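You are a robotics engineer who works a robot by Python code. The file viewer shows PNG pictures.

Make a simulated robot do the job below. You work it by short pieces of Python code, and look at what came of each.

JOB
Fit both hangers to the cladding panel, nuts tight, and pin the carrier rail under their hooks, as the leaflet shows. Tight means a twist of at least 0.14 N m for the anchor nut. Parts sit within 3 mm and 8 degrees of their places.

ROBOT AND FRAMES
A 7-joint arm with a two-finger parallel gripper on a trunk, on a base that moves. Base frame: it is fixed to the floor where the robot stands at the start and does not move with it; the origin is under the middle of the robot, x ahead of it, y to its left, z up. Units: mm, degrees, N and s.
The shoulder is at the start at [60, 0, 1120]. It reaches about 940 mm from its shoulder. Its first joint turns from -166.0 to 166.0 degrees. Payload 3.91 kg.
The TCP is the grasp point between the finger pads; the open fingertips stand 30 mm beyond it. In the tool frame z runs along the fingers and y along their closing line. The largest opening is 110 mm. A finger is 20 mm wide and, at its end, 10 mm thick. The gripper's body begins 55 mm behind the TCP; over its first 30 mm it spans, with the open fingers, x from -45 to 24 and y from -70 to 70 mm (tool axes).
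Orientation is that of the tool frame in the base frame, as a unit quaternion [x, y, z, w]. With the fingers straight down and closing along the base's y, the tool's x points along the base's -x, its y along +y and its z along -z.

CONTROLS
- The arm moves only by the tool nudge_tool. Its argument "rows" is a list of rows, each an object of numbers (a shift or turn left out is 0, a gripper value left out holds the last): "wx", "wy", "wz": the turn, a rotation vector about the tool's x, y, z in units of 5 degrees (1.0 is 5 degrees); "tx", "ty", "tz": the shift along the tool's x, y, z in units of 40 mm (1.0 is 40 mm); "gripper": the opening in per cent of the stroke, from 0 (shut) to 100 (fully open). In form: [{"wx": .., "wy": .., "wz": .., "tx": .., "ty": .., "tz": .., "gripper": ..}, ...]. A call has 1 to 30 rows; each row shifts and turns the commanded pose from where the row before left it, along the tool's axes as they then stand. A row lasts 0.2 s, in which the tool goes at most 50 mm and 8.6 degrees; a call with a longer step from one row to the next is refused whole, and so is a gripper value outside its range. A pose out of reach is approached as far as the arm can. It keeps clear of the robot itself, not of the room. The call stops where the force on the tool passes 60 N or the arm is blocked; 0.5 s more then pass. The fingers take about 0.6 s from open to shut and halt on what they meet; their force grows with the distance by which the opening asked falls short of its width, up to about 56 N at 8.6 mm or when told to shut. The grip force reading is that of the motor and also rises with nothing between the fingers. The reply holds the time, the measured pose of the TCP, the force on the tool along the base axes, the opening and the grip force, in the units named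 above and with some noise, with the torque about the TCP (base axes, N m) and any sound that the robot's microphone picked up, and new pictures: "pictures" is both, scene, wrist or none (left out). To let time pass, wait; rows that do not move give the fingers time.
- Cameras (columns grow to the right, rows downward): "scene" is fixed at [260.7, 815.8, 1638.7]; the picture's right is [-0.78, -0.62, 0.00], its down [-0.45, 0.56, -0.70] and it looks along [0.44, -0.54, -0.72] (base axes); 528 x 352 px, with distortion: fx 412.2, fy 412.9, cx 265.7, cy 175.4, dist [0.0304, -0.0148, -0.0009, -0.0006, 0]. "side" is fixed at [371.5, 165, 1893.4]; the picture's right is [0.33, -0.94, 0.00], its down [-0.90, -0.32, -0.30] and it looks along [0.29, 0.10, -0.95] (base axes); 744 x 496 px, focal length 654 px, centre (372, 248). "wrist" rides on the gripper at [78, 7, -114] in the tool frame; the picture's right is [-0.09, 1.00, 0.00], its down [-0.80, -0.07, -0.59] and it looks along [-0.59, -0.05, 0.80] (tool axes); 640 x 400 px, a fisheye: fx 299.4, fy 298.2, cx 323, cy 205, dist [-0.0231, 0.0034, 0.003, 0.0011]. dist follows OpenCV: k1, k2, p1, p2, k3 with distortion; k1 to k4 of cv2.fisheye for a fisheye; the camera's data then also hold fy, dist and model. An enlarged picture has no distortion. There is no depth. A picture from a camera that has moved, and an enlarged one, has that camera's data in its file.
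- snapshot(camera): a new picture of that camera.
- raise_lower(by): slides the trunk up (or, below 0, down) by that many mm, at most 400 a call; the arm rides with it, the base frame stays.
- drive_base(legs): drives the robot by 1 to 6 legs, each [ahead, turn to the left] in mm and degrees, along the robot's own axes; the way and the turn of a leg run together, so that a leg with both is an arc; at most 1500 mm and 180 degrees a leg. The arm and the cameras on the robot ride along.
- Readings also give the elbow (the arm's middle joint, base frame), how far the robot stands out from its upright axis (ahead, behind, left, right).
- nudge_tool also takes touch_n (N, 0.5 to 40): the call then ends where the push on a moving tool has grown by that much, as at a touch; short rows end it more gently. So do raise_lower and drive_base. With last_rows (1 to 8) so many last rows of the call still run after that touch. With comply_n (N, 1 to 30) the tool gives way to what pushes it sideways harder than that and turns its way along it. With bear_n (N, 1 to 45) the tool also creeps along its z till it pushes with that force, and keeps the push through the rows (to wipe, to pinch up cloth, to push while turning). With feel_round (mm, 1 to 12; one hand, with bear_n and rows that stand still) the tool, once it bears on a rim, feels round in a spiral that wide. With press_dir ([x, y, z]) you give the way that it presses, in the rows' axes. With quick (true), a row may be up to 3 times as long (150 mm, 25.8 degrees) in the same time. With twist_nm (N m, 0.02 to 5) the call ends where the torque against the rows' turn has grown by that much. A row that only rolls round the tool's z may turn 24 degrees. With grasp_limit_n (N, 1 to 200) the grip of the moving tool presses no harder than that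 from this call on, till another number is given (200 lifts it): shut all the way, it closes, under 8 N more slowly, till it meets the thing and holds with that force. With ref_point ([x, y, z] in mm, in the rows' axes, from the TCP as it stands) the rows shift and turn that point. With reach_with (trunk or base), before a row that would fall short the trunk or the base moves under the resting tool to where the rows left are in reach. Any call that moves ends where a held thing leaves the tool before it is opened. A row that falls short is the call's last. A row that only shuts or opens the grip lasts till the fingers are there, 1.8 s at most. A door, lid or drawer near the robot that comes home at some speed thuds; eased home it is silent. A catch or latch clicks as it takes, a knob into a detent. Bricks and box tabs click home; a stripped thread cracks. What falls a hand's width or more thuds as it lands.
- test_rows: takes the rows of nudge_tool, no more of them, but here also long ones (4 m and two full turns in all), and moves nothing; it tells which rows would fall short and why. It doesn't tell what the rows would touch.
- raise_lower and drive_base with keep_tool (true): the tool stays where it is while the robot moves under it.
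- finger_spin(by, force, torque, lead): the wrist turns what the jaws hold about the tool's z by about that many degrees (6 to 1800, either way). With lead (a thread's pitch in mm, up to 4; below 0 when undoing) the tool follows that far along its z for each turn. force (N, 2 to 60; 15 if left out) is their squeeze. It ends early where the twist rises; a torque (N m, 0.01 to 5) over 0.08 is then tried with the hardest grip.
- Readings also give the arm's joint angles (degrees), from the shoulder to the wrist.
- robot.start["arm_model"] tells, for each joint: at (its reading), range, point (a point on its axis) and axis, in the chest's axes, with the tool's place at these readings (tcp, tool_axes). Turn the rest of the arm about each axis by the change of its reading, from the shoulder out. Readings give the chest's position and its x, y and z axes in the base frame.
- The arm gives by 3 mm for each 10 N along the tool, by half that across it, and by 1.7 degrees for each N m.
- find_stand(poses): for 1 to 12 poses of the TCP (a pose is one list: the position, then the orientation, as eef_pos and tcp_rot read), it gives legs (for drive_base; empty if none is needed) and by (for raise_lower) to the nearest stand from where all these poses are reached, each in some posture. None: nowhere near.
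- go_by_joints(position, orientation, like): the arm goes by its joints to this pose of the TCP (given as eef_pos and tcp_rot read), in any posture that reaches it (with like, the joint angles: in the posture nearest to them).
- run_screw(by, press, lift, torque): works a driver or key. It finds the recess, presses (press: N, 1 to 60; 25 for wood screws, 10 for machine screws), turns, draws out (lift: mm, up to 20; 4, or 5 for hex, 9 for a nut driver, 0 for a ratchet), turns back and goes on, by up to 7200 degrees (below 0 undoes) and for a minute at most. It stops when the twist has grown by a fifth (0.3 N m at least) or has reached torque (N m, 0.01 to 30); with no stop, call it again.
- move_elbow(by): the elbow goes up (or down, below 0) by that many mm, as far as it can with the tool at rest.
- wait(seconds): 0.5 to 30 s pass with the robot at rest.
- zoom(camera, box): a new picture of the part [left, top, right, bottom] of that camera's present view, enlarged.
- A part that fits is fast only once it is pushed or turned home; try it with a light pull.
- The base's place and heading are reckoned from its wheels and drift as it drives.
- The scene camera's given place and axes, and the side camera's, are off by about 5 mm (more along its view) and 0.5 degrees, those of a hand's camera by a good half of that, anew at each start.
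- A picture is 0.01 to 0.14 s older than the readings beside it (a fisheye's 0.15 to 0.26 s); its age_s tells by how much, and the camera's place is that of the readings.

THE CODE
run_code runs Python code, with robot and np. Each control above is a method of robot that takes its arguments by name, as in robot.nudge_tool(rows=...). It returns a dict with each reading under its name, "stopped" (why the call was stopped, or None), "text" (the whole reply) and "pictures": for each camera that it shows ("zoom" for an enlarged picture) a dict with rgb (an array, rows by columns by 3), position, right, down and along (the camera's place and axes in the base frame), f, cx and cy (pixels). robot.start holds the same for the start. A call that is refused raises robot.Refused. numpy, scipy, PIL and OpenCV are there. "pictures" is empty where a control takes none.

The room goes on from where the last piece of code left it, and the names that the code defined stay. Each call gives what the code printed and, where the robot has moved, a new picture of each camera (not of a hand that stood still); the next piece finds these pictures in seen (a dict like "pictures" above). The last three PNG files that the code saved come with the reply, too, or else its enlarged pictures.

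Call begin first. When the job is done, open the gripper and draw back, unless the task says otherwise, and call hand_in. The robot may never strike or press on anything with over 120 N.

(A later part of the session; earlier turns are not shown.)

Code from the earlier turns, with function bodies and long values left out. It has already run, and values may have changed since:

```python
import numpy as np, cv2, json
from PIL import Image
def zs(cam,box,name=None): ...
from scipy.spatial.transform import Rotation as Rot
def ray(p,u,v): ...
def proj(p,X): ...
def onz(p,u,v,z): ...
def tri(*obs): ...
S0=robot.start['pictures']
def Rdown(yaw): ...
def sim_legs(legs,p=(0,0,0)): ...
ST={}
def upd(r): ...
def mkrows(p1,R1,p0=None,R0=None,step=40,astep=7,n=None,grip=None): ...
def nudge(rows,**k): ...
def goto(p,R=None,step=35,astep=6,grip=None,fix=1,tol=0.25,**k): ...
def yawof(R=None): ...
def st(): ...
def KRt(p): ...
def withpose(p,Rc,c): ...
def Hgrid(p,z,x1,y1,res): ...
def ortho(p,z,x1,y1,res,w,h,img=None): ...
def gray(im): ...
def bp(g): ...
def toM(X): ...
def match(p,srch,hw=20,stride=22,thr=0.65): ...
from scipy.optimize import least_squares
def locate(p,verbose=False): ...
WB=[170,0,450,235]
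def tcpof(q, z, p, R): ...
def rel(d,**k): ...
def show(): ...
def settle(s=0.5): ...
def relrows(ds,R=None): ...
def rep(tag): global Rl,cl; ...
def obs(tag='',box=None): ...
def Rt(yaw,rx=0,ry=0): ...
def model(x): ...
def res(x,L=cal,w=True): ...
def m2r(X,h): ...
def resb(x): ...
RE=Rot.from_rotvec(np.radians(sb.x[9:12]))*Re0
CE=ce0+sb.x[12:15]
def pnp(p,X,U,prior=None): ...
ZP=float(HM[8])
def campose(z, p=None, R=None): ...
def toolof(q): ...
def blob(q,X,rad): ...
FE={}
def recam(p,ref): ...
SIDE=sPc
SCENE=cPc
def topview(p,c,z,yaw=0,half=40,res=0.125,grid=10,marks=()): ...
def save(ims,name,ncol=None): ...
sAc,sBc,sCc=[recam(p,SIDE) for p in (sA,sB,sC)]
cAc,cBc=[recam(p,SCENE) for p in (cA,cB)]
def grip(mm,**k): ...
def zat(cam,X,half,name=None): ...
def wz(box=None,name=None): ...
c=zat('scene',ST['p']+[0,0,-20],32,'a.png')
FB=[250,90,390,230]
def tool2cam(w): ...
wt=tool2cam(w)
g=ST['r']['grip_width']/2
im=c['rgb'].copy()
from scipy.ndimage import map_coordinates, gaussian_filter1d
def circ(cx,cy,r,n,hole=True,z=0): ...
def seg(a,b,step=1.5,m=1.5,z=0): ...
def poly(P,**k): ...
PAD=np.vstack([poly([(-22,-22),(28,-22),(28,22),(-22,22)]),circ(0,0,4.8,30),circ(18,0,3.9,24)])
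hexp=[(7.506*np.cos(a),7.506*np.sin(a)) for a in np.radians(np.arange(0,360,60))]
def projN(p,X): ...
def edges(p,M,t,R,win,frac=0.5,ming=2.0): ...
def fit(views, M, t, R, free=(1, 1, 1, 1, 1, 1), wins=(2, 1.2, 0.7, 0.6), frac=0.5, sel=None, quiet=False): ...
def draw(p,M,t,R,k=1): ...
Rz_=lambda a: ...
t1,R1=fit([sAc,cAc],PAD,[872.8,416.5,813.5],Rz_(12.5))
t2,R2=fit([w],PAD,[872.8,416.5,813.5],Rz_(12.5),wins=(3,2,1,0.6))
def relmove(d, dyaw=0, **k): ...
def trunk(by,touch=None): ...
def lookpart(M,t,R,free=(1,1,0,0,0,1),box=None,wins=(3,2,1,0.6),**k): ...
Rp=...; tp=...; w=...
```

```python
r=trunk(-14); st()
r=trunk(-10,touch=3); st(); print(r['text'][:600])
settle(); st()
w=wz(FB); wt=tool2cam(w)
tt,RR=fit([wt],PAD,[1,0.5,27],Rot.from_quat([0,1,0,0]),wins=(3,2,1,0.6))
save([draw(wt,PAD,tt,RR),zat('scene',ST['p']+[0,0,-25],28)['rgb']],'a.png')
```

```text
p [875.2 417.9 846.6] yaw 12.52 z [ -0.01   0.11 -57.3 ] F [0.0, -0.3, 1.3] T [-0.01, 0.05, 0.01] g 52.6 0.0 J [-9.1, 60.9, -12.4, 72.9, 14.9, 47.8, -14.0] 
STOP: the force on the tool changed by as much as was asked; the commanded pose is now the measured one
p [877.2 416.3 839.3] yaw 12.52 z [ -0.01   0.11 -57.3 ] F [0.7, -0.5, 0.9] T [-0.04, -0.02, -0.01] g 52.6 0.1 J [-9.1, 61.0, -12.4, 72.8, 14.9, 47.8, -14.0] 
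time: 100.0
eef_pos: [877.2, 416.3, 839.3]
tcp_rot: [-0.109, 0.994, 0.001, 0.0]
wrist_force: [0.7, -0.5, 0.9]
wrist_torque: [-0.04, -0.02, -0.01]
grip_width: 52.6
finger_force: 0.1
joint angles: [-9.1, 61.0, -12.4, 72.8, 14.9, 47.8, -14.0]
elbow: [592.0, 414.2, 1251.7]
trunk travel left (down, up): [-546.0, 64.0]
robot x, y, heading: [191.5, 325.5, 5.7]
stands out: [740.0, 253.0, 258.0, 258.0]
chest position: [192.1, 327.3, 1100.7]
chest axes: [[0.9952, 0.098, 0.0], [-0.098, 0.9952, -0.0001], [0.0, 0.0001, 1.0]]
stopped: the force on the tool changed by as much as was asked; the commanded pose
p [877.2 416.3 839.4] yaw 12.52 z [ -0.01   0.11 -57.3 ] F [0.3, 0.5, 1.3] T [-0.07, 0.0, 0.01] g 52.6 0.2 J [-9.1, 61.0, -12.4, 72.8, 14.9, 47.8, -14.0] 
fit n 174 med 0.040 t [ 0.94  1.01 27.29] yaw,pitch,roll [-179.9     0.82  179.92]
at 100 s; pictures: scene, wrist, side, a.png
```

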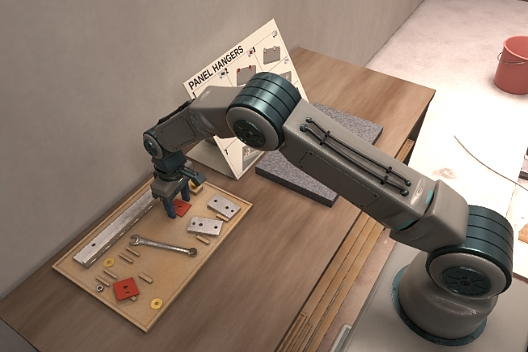

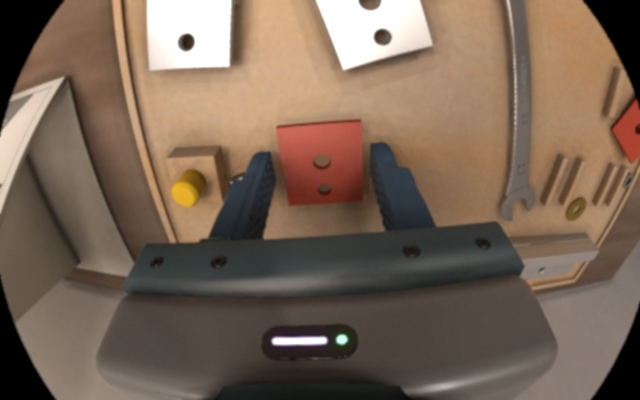

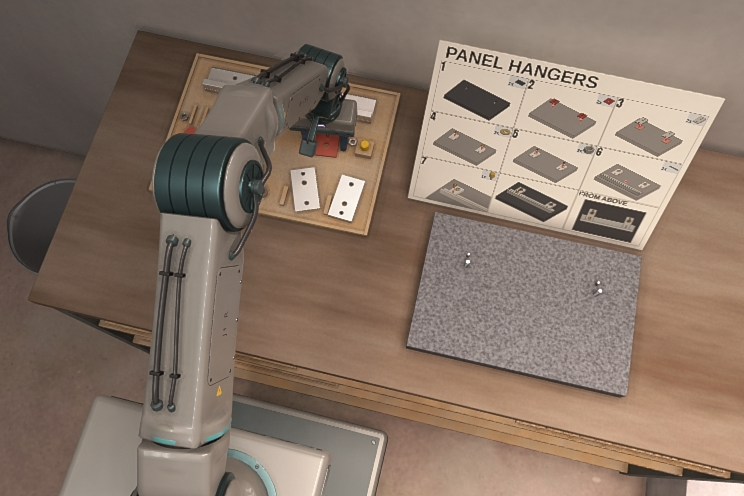

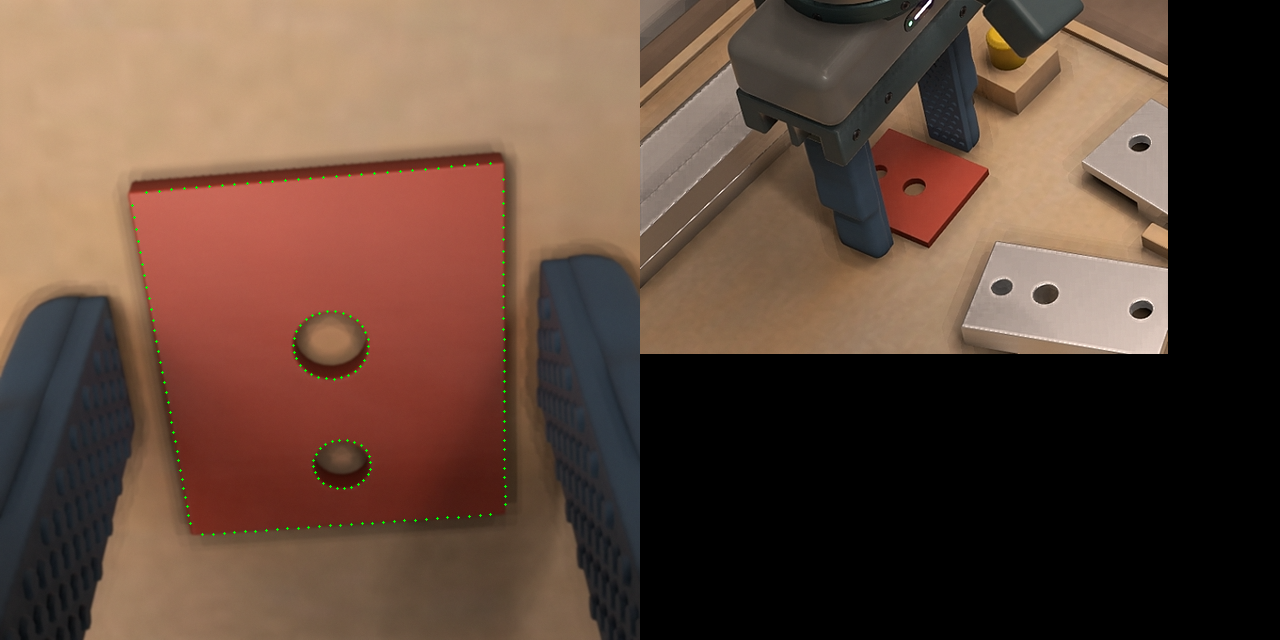

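```python
r=grip(0,grasp_limit_n=25); st(); settle(); st()
r=trunk(20); settle(); st()
w=wz(FB); wt=tool2cam(w)
def vis(p,M,t,R):
    # drop the points that the fingers hide
    X=R.apply(M[:,:3])+t
    return ~((np.abs(M[:,1])>20)&(X[:,0]<13))
tt,RR=fit([wt],PAD,tt,RR,wins=(2,1,0.6),sel=vis)
save([draw(wt,PAD,tt,RR),zat('scene',ST['p']+[0,0,-25],28)['rgb']],'a.png')
```

```text
p [877.2 416.2 839.3] yaw 12.52 z [  0.    0.  -57.3] F [-0.8, -0.9, 0.1] T [-0.02, -0.02, -0.02] g 43.8 17.4 J [-9.1, 61.0, -12.5, 72.8, 14.8, 47.8, -14.0] 
p [877.2 416.5 839.3] yaw 12.52 z [  0.    0.  -57.3] F [-0.2, 0.7, 1.1] T [-0.01, -0.04, 0.01] g 43.8 22.2 J [-9.2, 61.0, -12.5, 72.8, 14.8, 47.8, -13.9] 
p [877.9 417.3 859.6] yaw 12.52 z [ -0.11  -0.01 -57.3 ] F [0.9, 0.0, -0.9] T [-0.02, 0.01, 0.0] g 43.8 22.4 J [-9.0, 61.1, -12.2, 72.7, 14.5, 47.8, -13.7] 
fit n 121 med 0.033 t [ 1.01  0.6  26.98] yaw,pitch,roll [ 179.88    0.72 -179.99]
at 103 s; pictures: scene, wrist, side, a.png
```

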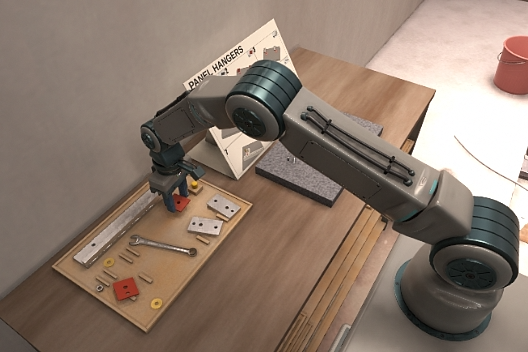

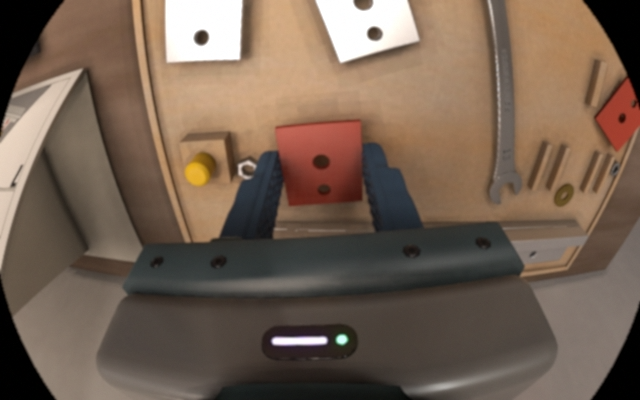

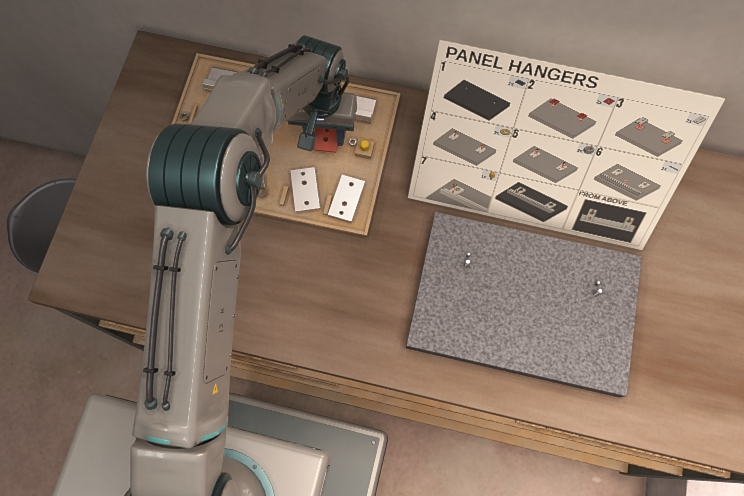

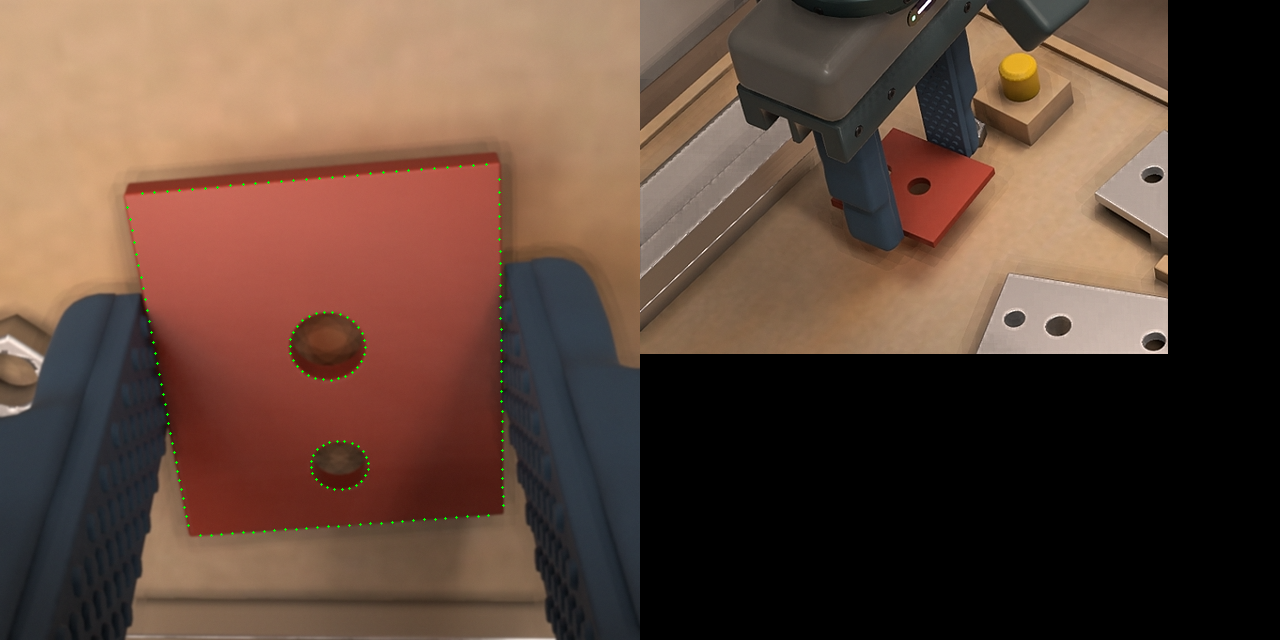

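```python
PYAW=6.53
def loc():
    settle(); z=wz(WB); q=locate(z)
    return q
def hover_target(tt,RR,X,yaw=PYAW,level=True):
    Rpart=Rz_(yaw); Rtool=Rpart*RR.inv()
    if level: Rtool=Rdown(yawof(Rtool))
    return np.array(X,float)-Rtool.apply(tt),Rtool
def partworld(q,tt,RR):
    p,R=toolof(q); return p+R.apply(tt),R*RR
def align(tt,RR,X,yaw=PYAW,tol=0.3,ytol=0.5,ztol=1.5,n=30,Rtool=None,verbose=True):
    # bring the held part's origin to X; the arm lands with a random error, so try again till it is near enough
    X=np.array(X,float); hist=[]; cum=np.zeros(3)
    for i in range(n):
        q=loc(); t,R=partworld(q,tt,RR); e=X-t; p,Rt_=toolof(q)
        if Rtool is None:
            ey=(yaw-R.as_euler('ZYX',degrees=True)[0]+180)%360-180 if yaw is not None else 0
            Rw=Rdown(yawof(Rt_)+ey)
        else: Rw=Rtool
        ea=np.degrees((Rw*Rt_.inv()).as_rotvec())
        if verbose: print(i,'e',e,'ea',ea,q['n'])
        okrot=abs(ea[2])<ytol and np.hypot(ea[0],ea[1])<0.6
        if np.hypot(e[0],e[1])<tol and abs(e[2])<ztol and okrot: return q
        if not okrot:
            nudge(mkrows(X-Rw.apply(tt),Rw,p0=p,R0=Rt_,step=20)); hist=[]; cum=np.zeros(3); continue
        hist.append(e+cum); d=np.mean(hist[-8:],axis=0)-cum; cum=cum+d
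        up=np.array([0,0,3.])
        nudge(relrows([d+up,-up],Rt_) if np.linalg.norm(d)<2 else mkrows(p+d,Rt_,p0=p,R0=Rt_,step=20))
    print('not aligned'); return q
r=goto([877,417,930],fix=0)
r=goto([750,380,940],Rdown(6.5),fix=0)
XR=FE['studR'].copy(); XL=FE['studL'].copy(); ZS=856.3
p,R=hover_target(tt,RR,[XR[0],XR[1],ZS+3+12])
r=goto(p+[0,0,25],R,fix=0); r=goto(p,R,fix=0)
q=loc(); print(toolof(q)[0]-ST['p'],q['n'],q['err'])
w=wz(FB); wt=tool2cam(w); tt,RR=fit([wt],PAD,tt,RR,wins=(2,1,0.6),sel=vis)
print(partworld(q,tt,RR)[0],XR)
save([q['rgb'],draw(wt,PAD,tt,RR)],'a.png')
```

```text
[0.53 1.2  0.9 ] 261 0.04700565238610466
fit n 121 med 0.039 t [ 1.24  0.63 26.52] yaw,pitch,roll [179.92   0.4  179.87]
[ 757.51 -105.56  871.98] [ 756.81 -107.37  855.77]
at 110 s; pictures: scene, wrist, side, a.png
```

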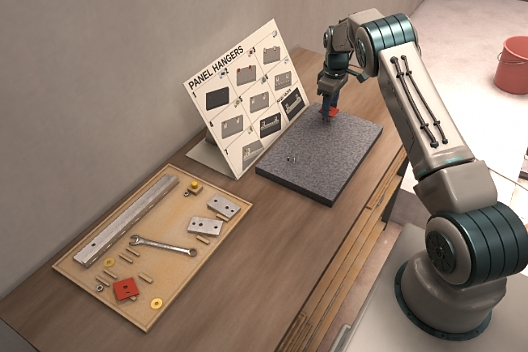

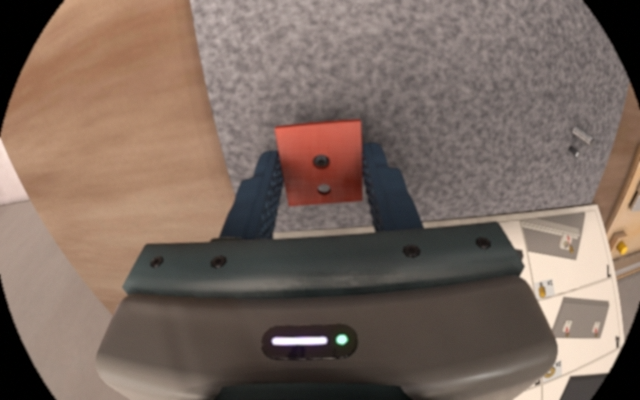

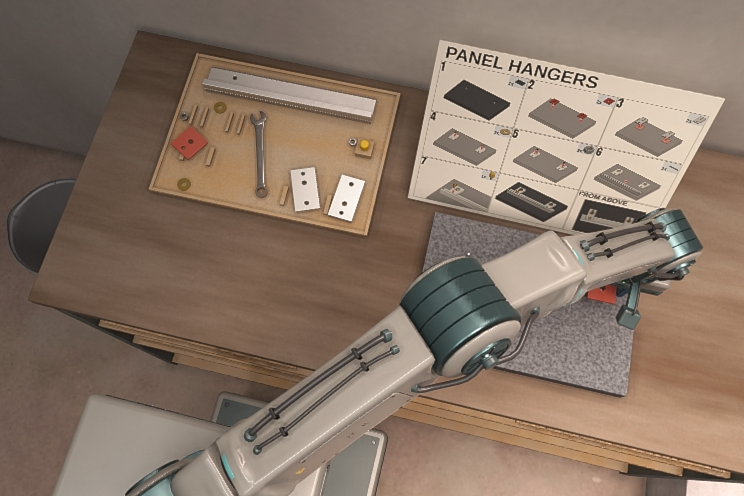

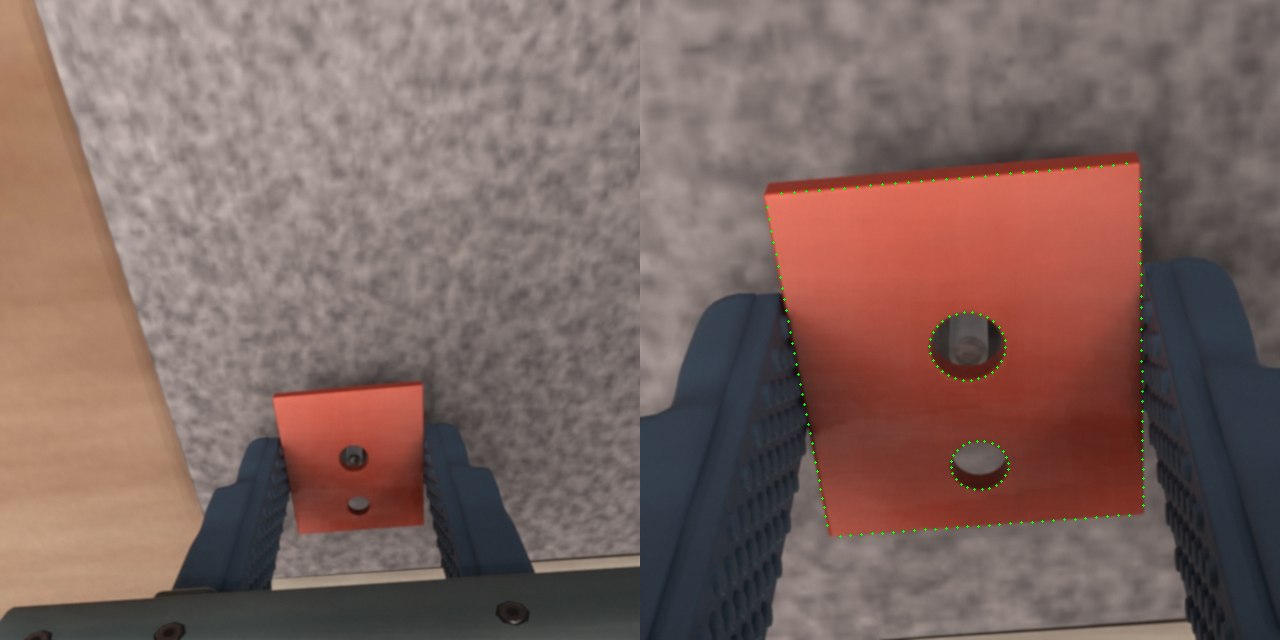

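```python
tt=np.array([1.0,0.6,27.0])
TOP=circ(0,0,3.4,36,False)
def studfit(q,X,r0=3.4,box=None):
    u=proj(campose(robot.snapshot(camera='wrist')['pictures']['wrist']),X)
    z=zs('wrist',[u[0]-35,u[1]-35,u[0]+35,u[1]+35]); z=recam(z,q)
    t,_=fit([z],circ(0,0,r0,36,False),X,Rz_(0),free=(1,1,0,0,0,0),wins=(1.2,0.8,0.6),frac=0.7)
    return z,t
p0_=ST['p'].copy()
ims=[];ZZ=[]
for d in ([42,0,0],[0,25,0],[0,-50,0]):
    relmove(d); q=loc(); z,t=studfit(q,np.r_[XR[:2],ZS]); ZZ.append(z); ims.append(draw(z,TOP,t,Rz_(0))[120:520,120:520])
t,_=fit(ZZ,TOP,t,Rz_(0),free=(1,1,1,0,0,0),wins=(0.8,0.6),frac=0.7)
save(ims,'a.png')
```

```text
fit n 35 med 0.191 t [ 756.25 -106.67  856.3 ] yaw,pitch,roll [0. 0. 0.]
fit n 36 med 0.286 t [ 756.03 -106.79  856.3 ] yaw,pitch,roll [0. 0. 0.]
fit n 36 med 0.152 t [ 756.17 -106.9   856.3 ] yaw,pitch,roll [0. 0. 0.]
fit n 107 med 0.272 t [ 756.35 -107.07  855.47] yaw,pitch,roll [0. 0. 0.]
at 115 s; pictures: scene, wrist, side, a.png
```

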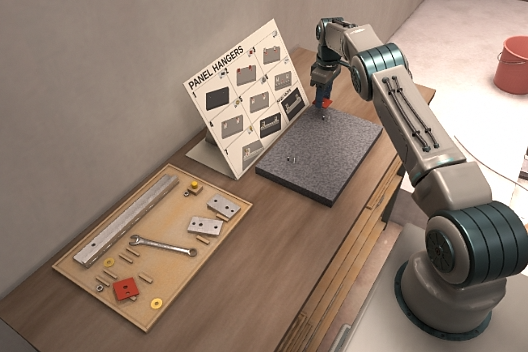

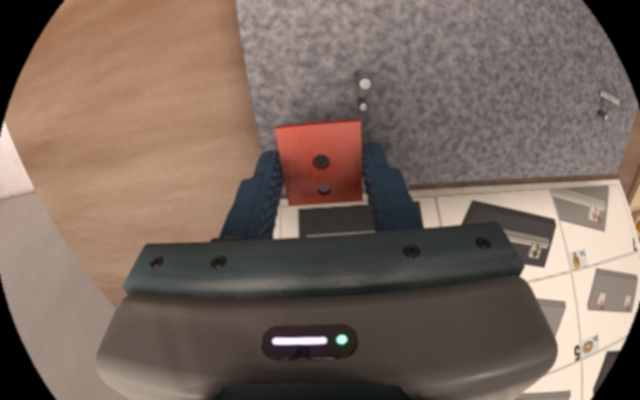

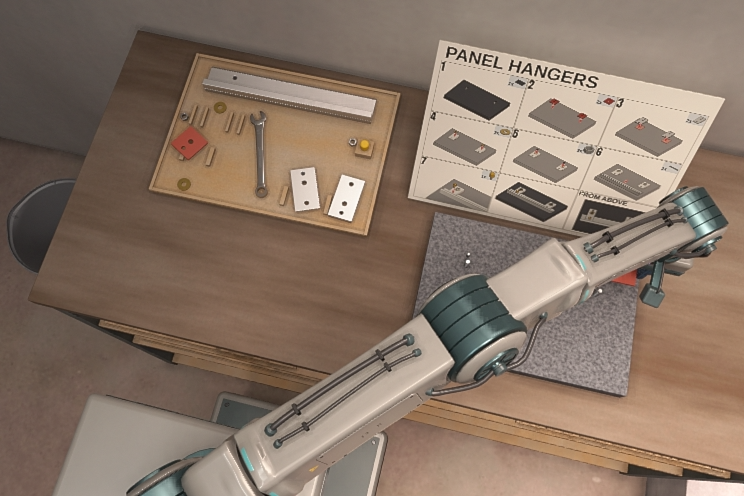

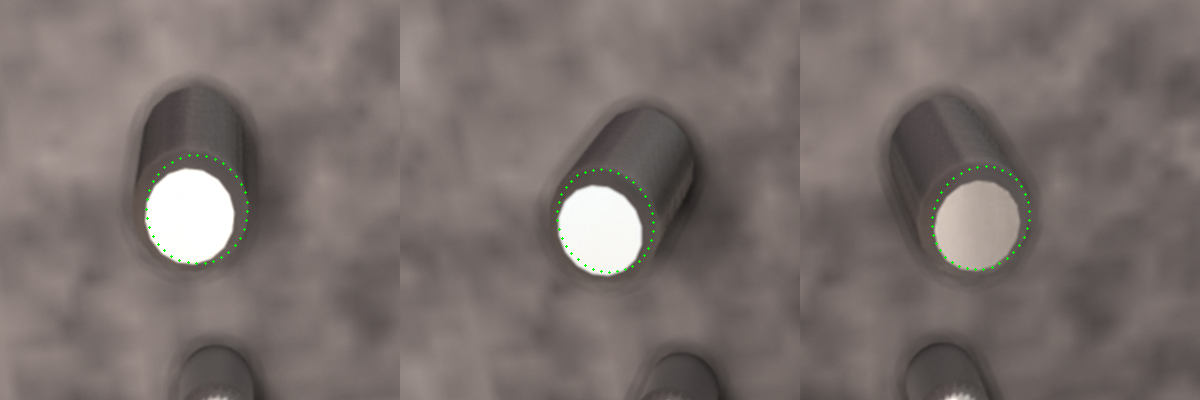

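```python
TOP=circ(0,0,2.95,36,False)
for z in ZZ: fit([z],TOP,np.r_[XR[:2],ZS],Rz_(0),free=(1,1,0,0,0,0),wins=(1.2,0.8,0.6),frac=0.7)
t,_=fit(ZZ,TOP,np.r_[XR[:2],ZS],Rz_(0),free=(1,1,1,0,0,0),wins=(1.2,0.8,0.6),frac=0.7)
XR=t.copy()
p,R=hover_target(tt,RR,[XR[0],XR[1],ZS+3+12]); r=goto(p,R,fix=0)
q=align(tt,RR,[XR[0],XR[1],ZS+3+4])
save([wz(FB)['rgb'],zat('scene',XR,20)['rgb']],'a.png')
```

```text
fit n 36 med 0.032 t [ 756.67 -107.17  856.3 ] yaw,pitch,roll [0. 0. 0.]
fit n 36 med 0.025 t [ 756.67 -107.23  856.3 ] yaw,pitch,roll [0. 0. 0.]
fit n 36 med 0.024 t [ 756.66 -107.11  856.3 ] yaw,pitch,roll [0. 0. 0.]
fit n 108 med 0.021 t [ 756.57 -107.17  856.76] yaw,pitch,roll [0. 0. 0.]
0 e [-1.13 -3.28 -5.88] ea [-0.09  0.13 -0.24] 262
1 e [-0.38 -0.51 -2.08] ea [-0.12  0.09 -0.23] 254
2 e [ 0.32  0.46 -1.29] ea [-0.11  0.12 -0.23] 250
3 e [ 0.13  0.59 -1.29] ea [-0.12  0.11 -0.23] 249
4 e [-0.59  1.52 -1.29] ea [-0.13  0.1  -0.23] 249
5 e [-0.79  1.68 -1.3 ] ea [-0.12  0.1  -0.23] 250
6 e [-0.67  0.94 -0.12] ea [-0.11  0.12 -0.25] 251
7 e [-0.64  1.18 -0.35] ea [-0.12  0.11 -0.23] 249
8 e [-1.08  1.02 -0.01] ea [-0.12  0.11 -0.23] 250
9 e [-0.77  0.63 -0.17] ea [-0.12  0.11 -0.23] 250
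10 e [ 0.25 -0.83 -0.08] ea [-0.1   0.13 -0.24] 249
11 e [ 0.68  0.13 -0.02] ea [-0.1   0.13 -0.23] 250
12 e [ 0.3   0.12 -0.11] ea [-0.1   0.13 -0.23] 249
13 e [-0.12  0.13 -0.48] ea [-0.11  0.11 -0.23] 249
at 132 s; pictures: scene, wrist, side, a.png
```

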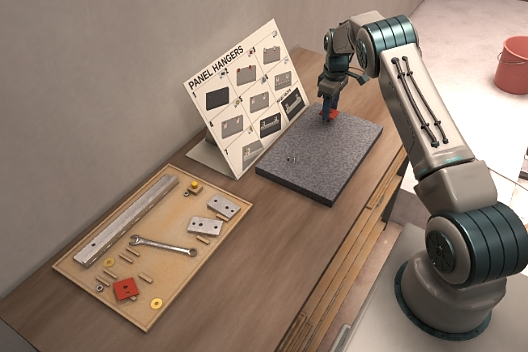

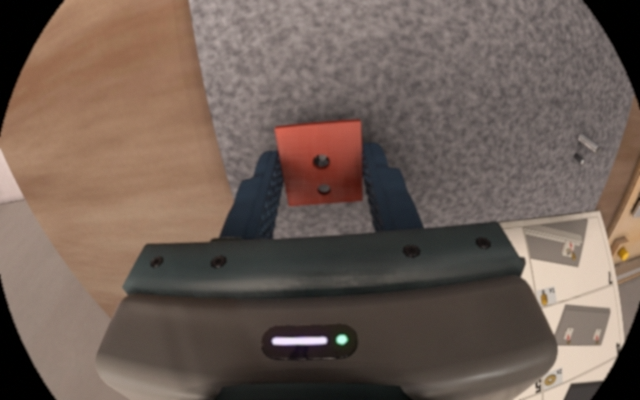

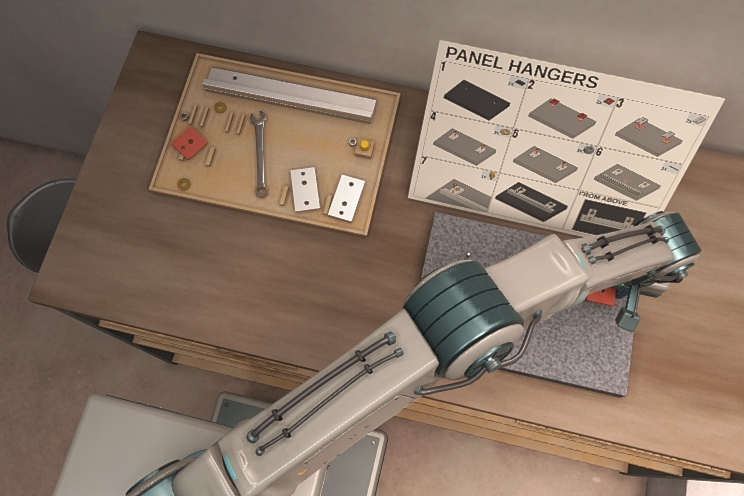

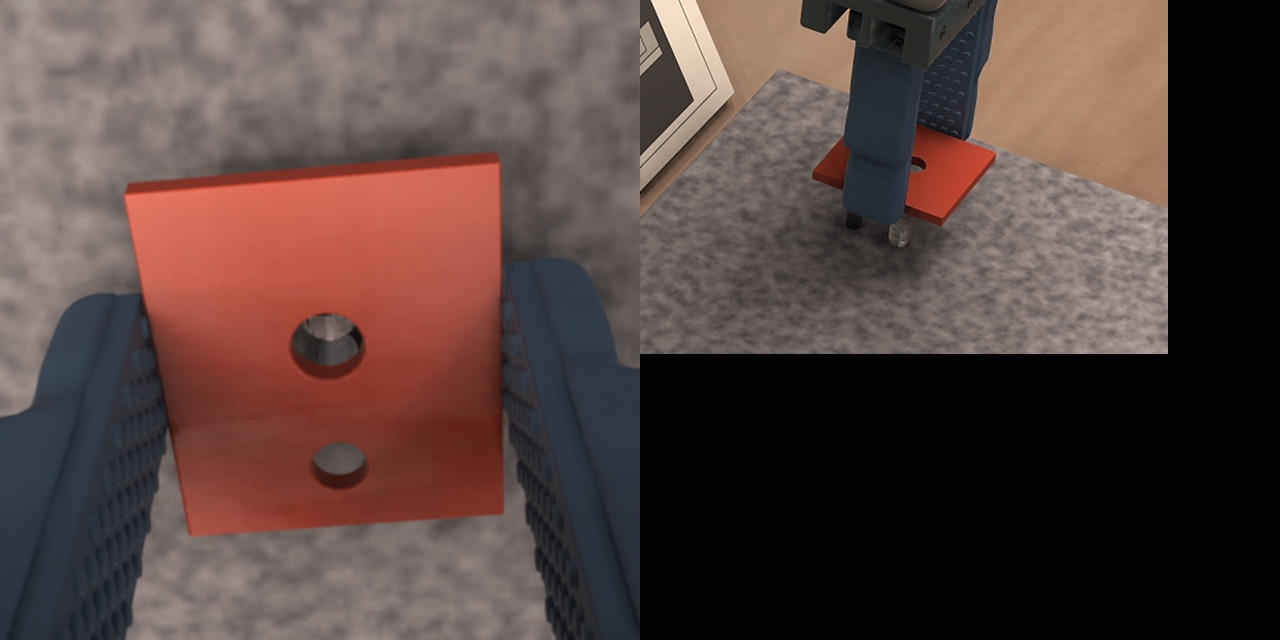

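```python
def where(X=None):
    q=loc(); t,R=partworld(q,tt,RR); print('part',t,'yaw %.2f'%R.as_euler('ZYX',degrees=True)[0],'' if X is None else ('off %s'%(t-X)),'F',ST['r']['wrist_force'],'g',ST['r']['grip_width']); return q,t
r=trunk(-12,touch=3); q,t=where(XR); a=wz(FB)['rgb']
if not r['stopped']:
    r=trunk(-20,touch=3); q,t=where(XR)
print('above panel',t[2]-ZP)
save([a,wz(FB)['rgb'],zat('scene',XR,20)['rgb']],'a.png')
```

```text
part [ 756.94 -107.09  851.87] yaw 6.76 off [ 0.37  0.07 -4.88] F [0.6, -0.1, -0.6] g 43.8
STOP: the force on the tool changed by as much as was asked; the commanded pose is now the measured one
part [ 756.96 -107.1   833.37] yaw 6.76 off [  0.4    0.07 -23.38] F [-0.4, -0.5, -0.1] g 43.8
above panel 1.9427748286723272
at 136 s; pictures: scene, wrist, side, a.png
```

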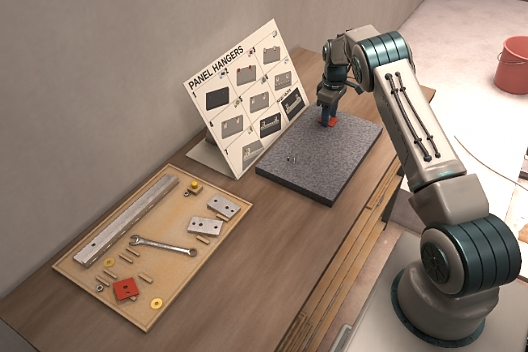

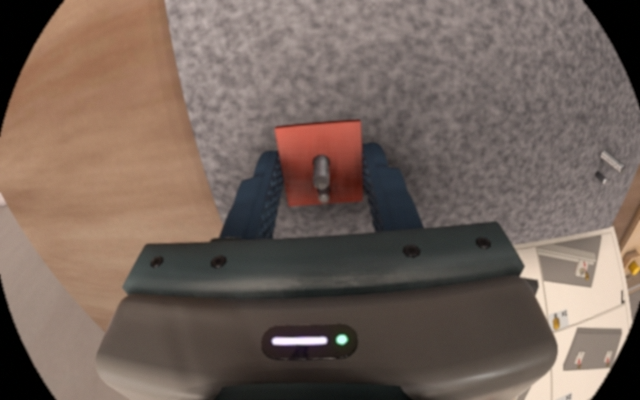

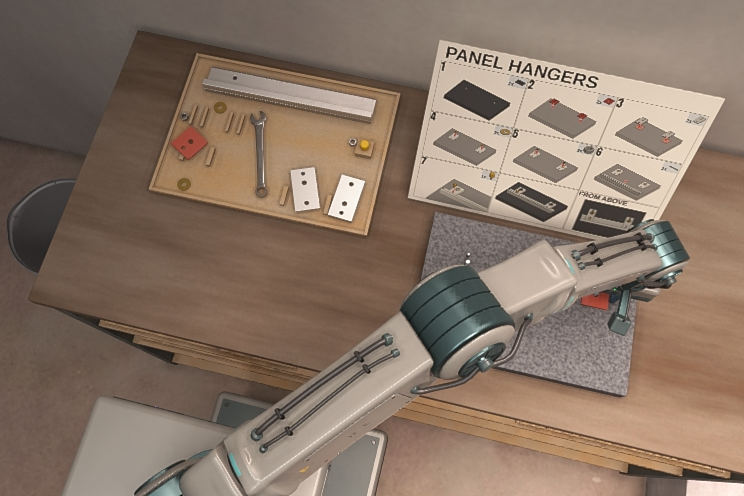

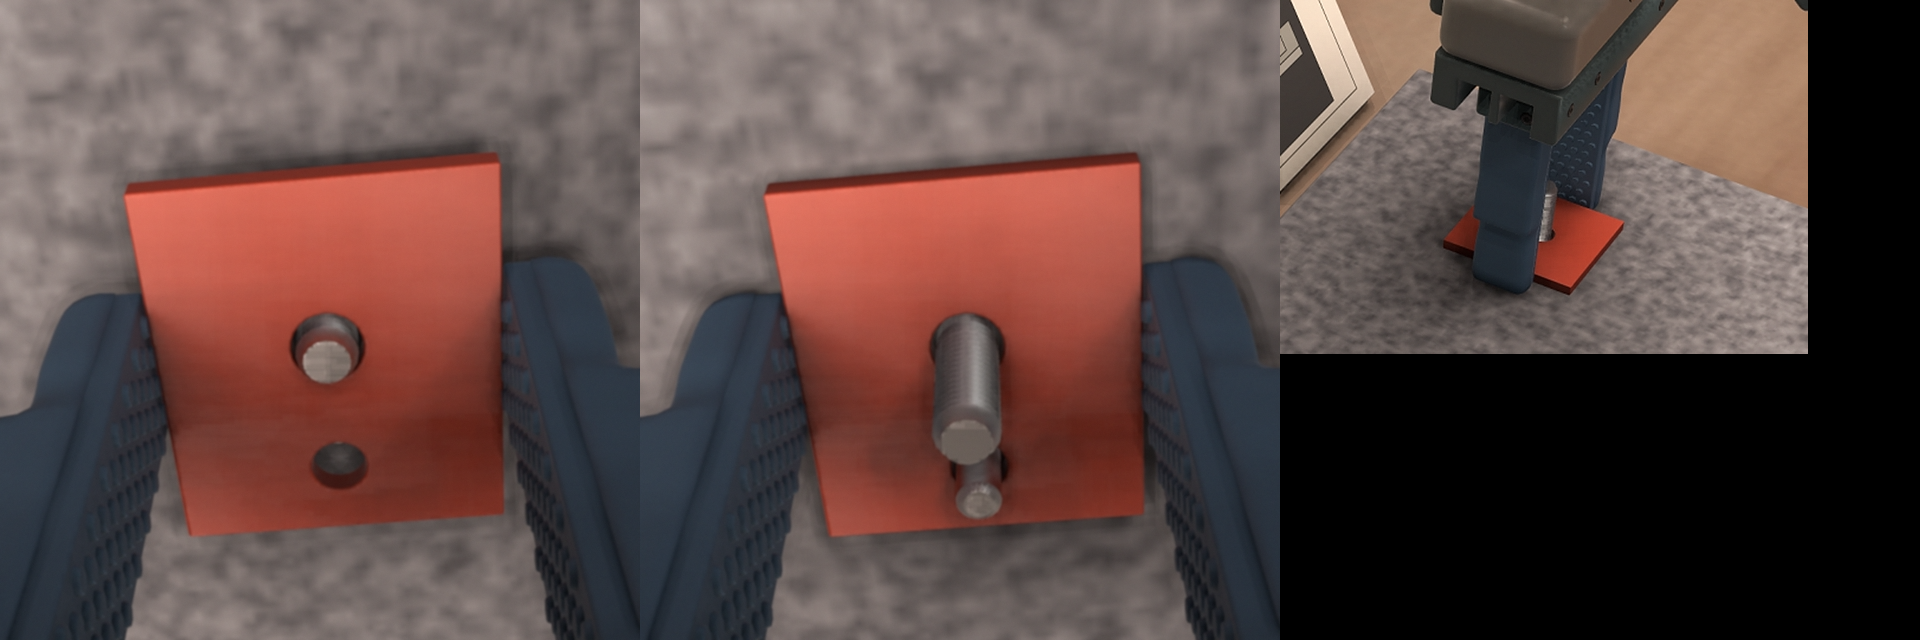

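```python
TIP=29.0; YC=0.6
r=grip(54); st(); r=trunk(36); q=loc(); w=recam(wz(FB),q)
def nostud(p,M,t,R): return (np.abs(M[:,1])>6)|(M[:,0]<-1)
t,R=fit([w],PAD,[XR[0],XR[1],ZP+3],Rz_(6.6),wins=(2,1,0.6),sel=nostud); print(t-XR,t[2]-ZP)
PAD2=np.vstack([poly([(-21.85,-21.85),(27.85,-21.85),(27.85,21.85),(-21.85,21.85)]),circ(0,0,4.8,30),circ(18,0,3.9,24)])
t,R=fit([w],PAD2,[XR[0],XR[1],ZP+3],Rz_(6.6),wins=(2,1,0.6),sel=nostud); print(t-XR,t[2]-ZP)
save([draw(w,PAD2,t,R)],'a.png')
print(ST['r']['trunk travel left (down, up)'])
# pad B from the fixed cameras
Pb=np.array([[793.19,648.84,820.27],[776.16,654.76,823.02],[821.26,659.68,823.66],[804.64,620.57,813.43],[759.43,638.59,817.96],[775.33,677.75,828.26]])
Mb=np.array([[0,0,0],[18,0,0],[-22,-22,0],[-22,22,0],[28,22,0],[28,-22,0.]])
Rb,rs=Rot.align_vectors(Pb-Pb.mean(0),Mb-Mb.mean(0)); tb=Pb.mean(0)-Rb.apply(Mb.mean(0)); print(rs)
tb,Rb=fit([sBc,cBc],PAD2,tb,Rb,wins=(1.5,1,0.6)); print(Rb.as_matrix().T, Rb.apply(Mb)+tb)
```

```text
p [ 757.1 -109.4  860.1] yaw 6.65 z [  0.1    0.24 -57.3 ] F [-0.6, -0.6, 0.3] T [-0.03, 0.02, -0.01] g 54.5 0.0 J [40.3, 64.7, -13.7, 59.3, 14.8, 57.6, -55.4] 
fit n 125 med 0.034 t [ 756.64 -107.09  833.67] yaw,pitch,roll [ 6.82 -0.38  0.11]
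[  0.07   0.08 -23.09] 2.2409924274686546
fit n 125 med 0.033 t [ 756.11 -107.1   834.88] yaw,pitch,roll [ 6.79 -0.28  0.05]
[ -0.46   0.07 -21.88] 3.4477853167240937
[-574.0, 36.0]
1.455687906931295
fit n 348 med 0.105 t [793.12 648.51 820.82] yaw,pitch,roll [159.37  -6.45 -11.89]
[[-0.93  0.35  0.11]
 [-0.37 -0.91 -0.2 ]
 [ 0.03 -0.23  0.97]] [[793.12 648.51 820.82]
 [776.38 654.81 822.84]
 [821.64 660.78 822.85]
 [805.52 620.84 813.85]
 [759.02 638.34 819.46]
 [775.15 678.28 828.47]]
at 138 s; pictures: scene, wrist, side, a.png
```

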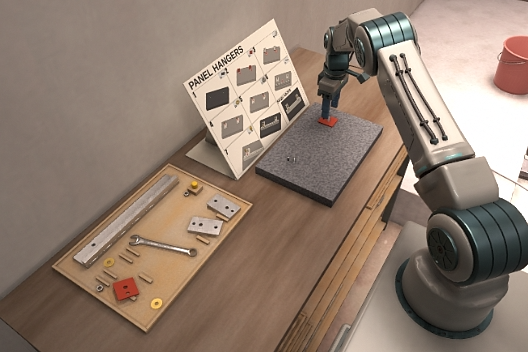

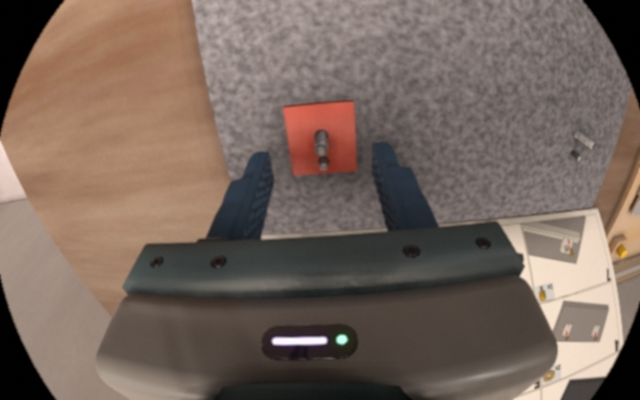

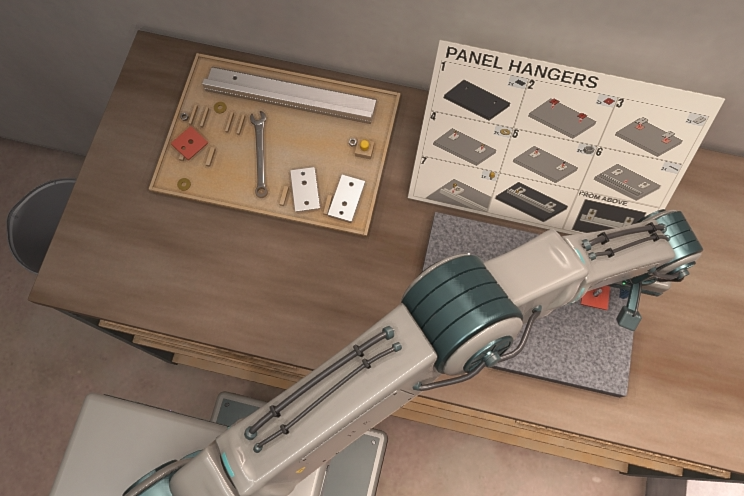

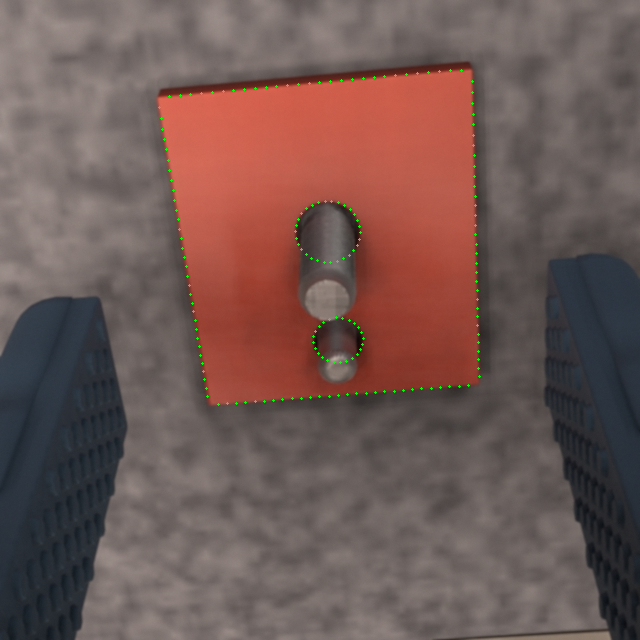

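```python
PAD=np.vstack([poly([(-21.9,-21.9),(27.9,-21.9),(27.9,21.9),(-21.9,21.9)]),circ(0,0,4.8,30),circ(18,0,3.9,24)])
s6=zat('side',[800,650,815],45); c6=zat('scene',[800,650,815],33)
save([topview(s6,(790,650),816.5,0,half=65,res=0.18),topview(c6,(790,650),816.5,0,half=65,res=0.18)],'a.png')
r=goto([750,-107,950],fix=0)
r=goto([740,380,950],Rdown(6.5),fix=0)
r=goto([790,640,930],Rdown(-20),fix=0); settle(); st()
w1=wz([230,60,410,230],'b.png')
print(ST['r']['text'])
```

```text
p [788.7 639.9 932.4] yaw -20.04 z [ -0.04  -0.23 -57.3 ] F [0.5, -0.2, 0.2] T [-0.01, 0.04, -0.03] g 54.5 0.1 J [-36.7, 54.3, -21.2, 77.1, 21.4, 52.6, 36.2] 
time: 145.2
eef_pos: [788.7, 639.9, 932.4]
tcp_rot: [0.174, 0.985, -0.002, 0.0]
wrist_force: [0.5, -0.2, 0.2]
mean force: [0.25, 0.14, 0.06]
wrist_torque: [-0.01, 0.04, -0.03]
grip_width: 54.5
finger_force: 0.1
joint angles: [-36.7, 54.3, -21.2, 77.1, 21.4, 52.6, 36.2]
elbow: [504.8, 543.4, 1320.9]
trunk travel left (down, up): [-574.0, 36.0]
robot x, y, heading: [191.5, 325.5, 5.7]
stands out: [675.0, 253.0, 316.0, 258.0]
chest position: [191.7, 328.4, 1128.6]
chest axes: [[0.9952, 0.0979, 0.0], [-0.0979, 0.9952, -0.0002], [0.0, 0.0002, 1.0]]
at 145 s; pictures: scene, wrist, side, a.png, b.png
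```

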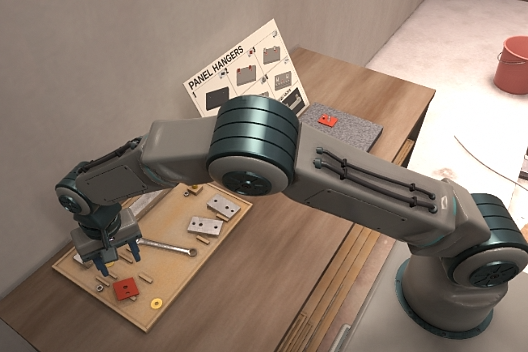

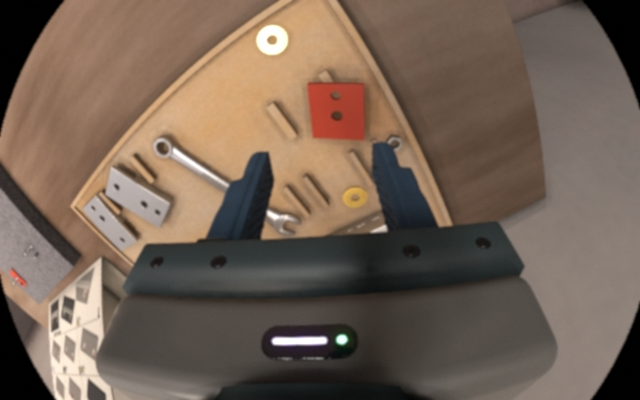

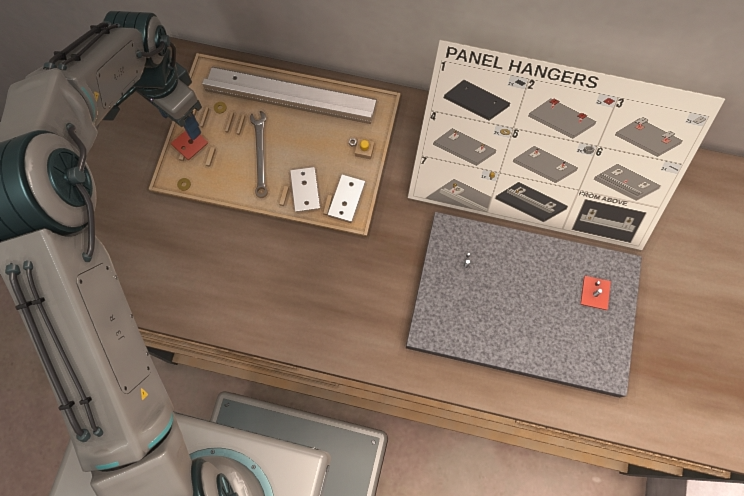

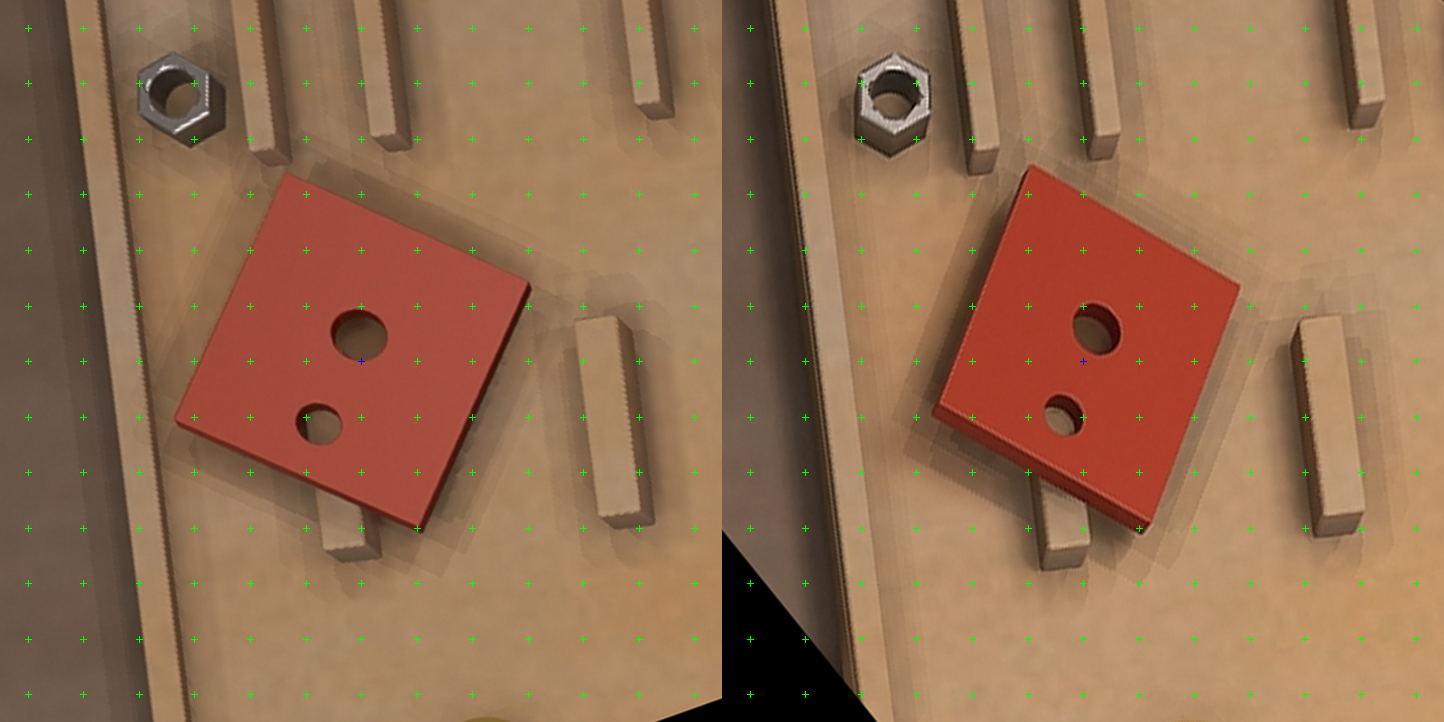

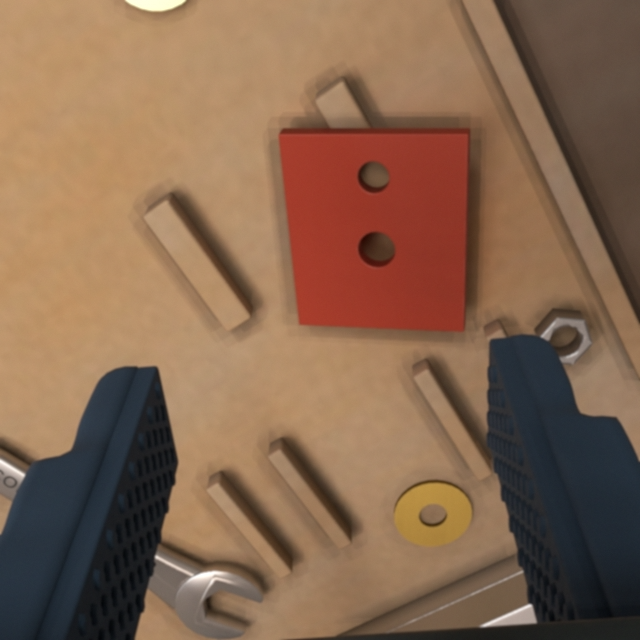

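```python
FLIP=Rot.from_quat([0,1,0,0])
def grasp_pose(t,R,gx,depth,h=0):
    # tool pose with the tips 'depth' under the part's top face, at part x = gx; h higher along the part's normal
    Rtool=R*FLIP
    tip=t+R.apply([gx,0,-depth+h])
    return tip-Rtool.apply([0,YC,TIP]),Rtool
r=goto([790,640,930],Rdown(70),fix=0,grip=52)
pg,Rg=grasp_pose(tb,Rb,8,3,h=45); print(robot.test_rows(rows=mkrows(pg,Rg))['text'])
r=goto(pg,Rg,fix=0)
pg,Rg=grasp_pose(tb,Rb,8,3,h=18); r=goto(pg,Rg,fix=0); settle(); st()
w=wz(FB); t,R=fit([w],PAD,tb,Rb,wins=(3,2,1,0.6))
p,Rt_=toolof(w); pg,Rg=grasp_pose(t,R,8,3); print('in tool',Rt_.inv().apply(pg-p),np.degrees((Rt_.inv()*Rg).as_rotvec()))
save([draw(w,PAD,t,R),zat('scene',tb,28)['rgb']],'a.png')
```

```text
every row is in reach
p [786.6 640.3 865.8] yaw 159.30 z [ -1.71  13.06 -55.76] F [0.2, 0.3, 0.6] T [0.01, 0.0, 0.05] g 51.9 0.0 J [-3.1, 61.1, 27.8, 81.0, -18.0, 38.8, -122.6] 
fit n 174 med 0.057 t [793.13 649.5  821.05] yaw,pitch,roll [159.52  -6.9  -12.  ]
in tool [ 1.22 -1.74 19.44] [ 0.08 -0.36 -0.03]
at 153 s; pictures: scene, wrist, side, a.png
```

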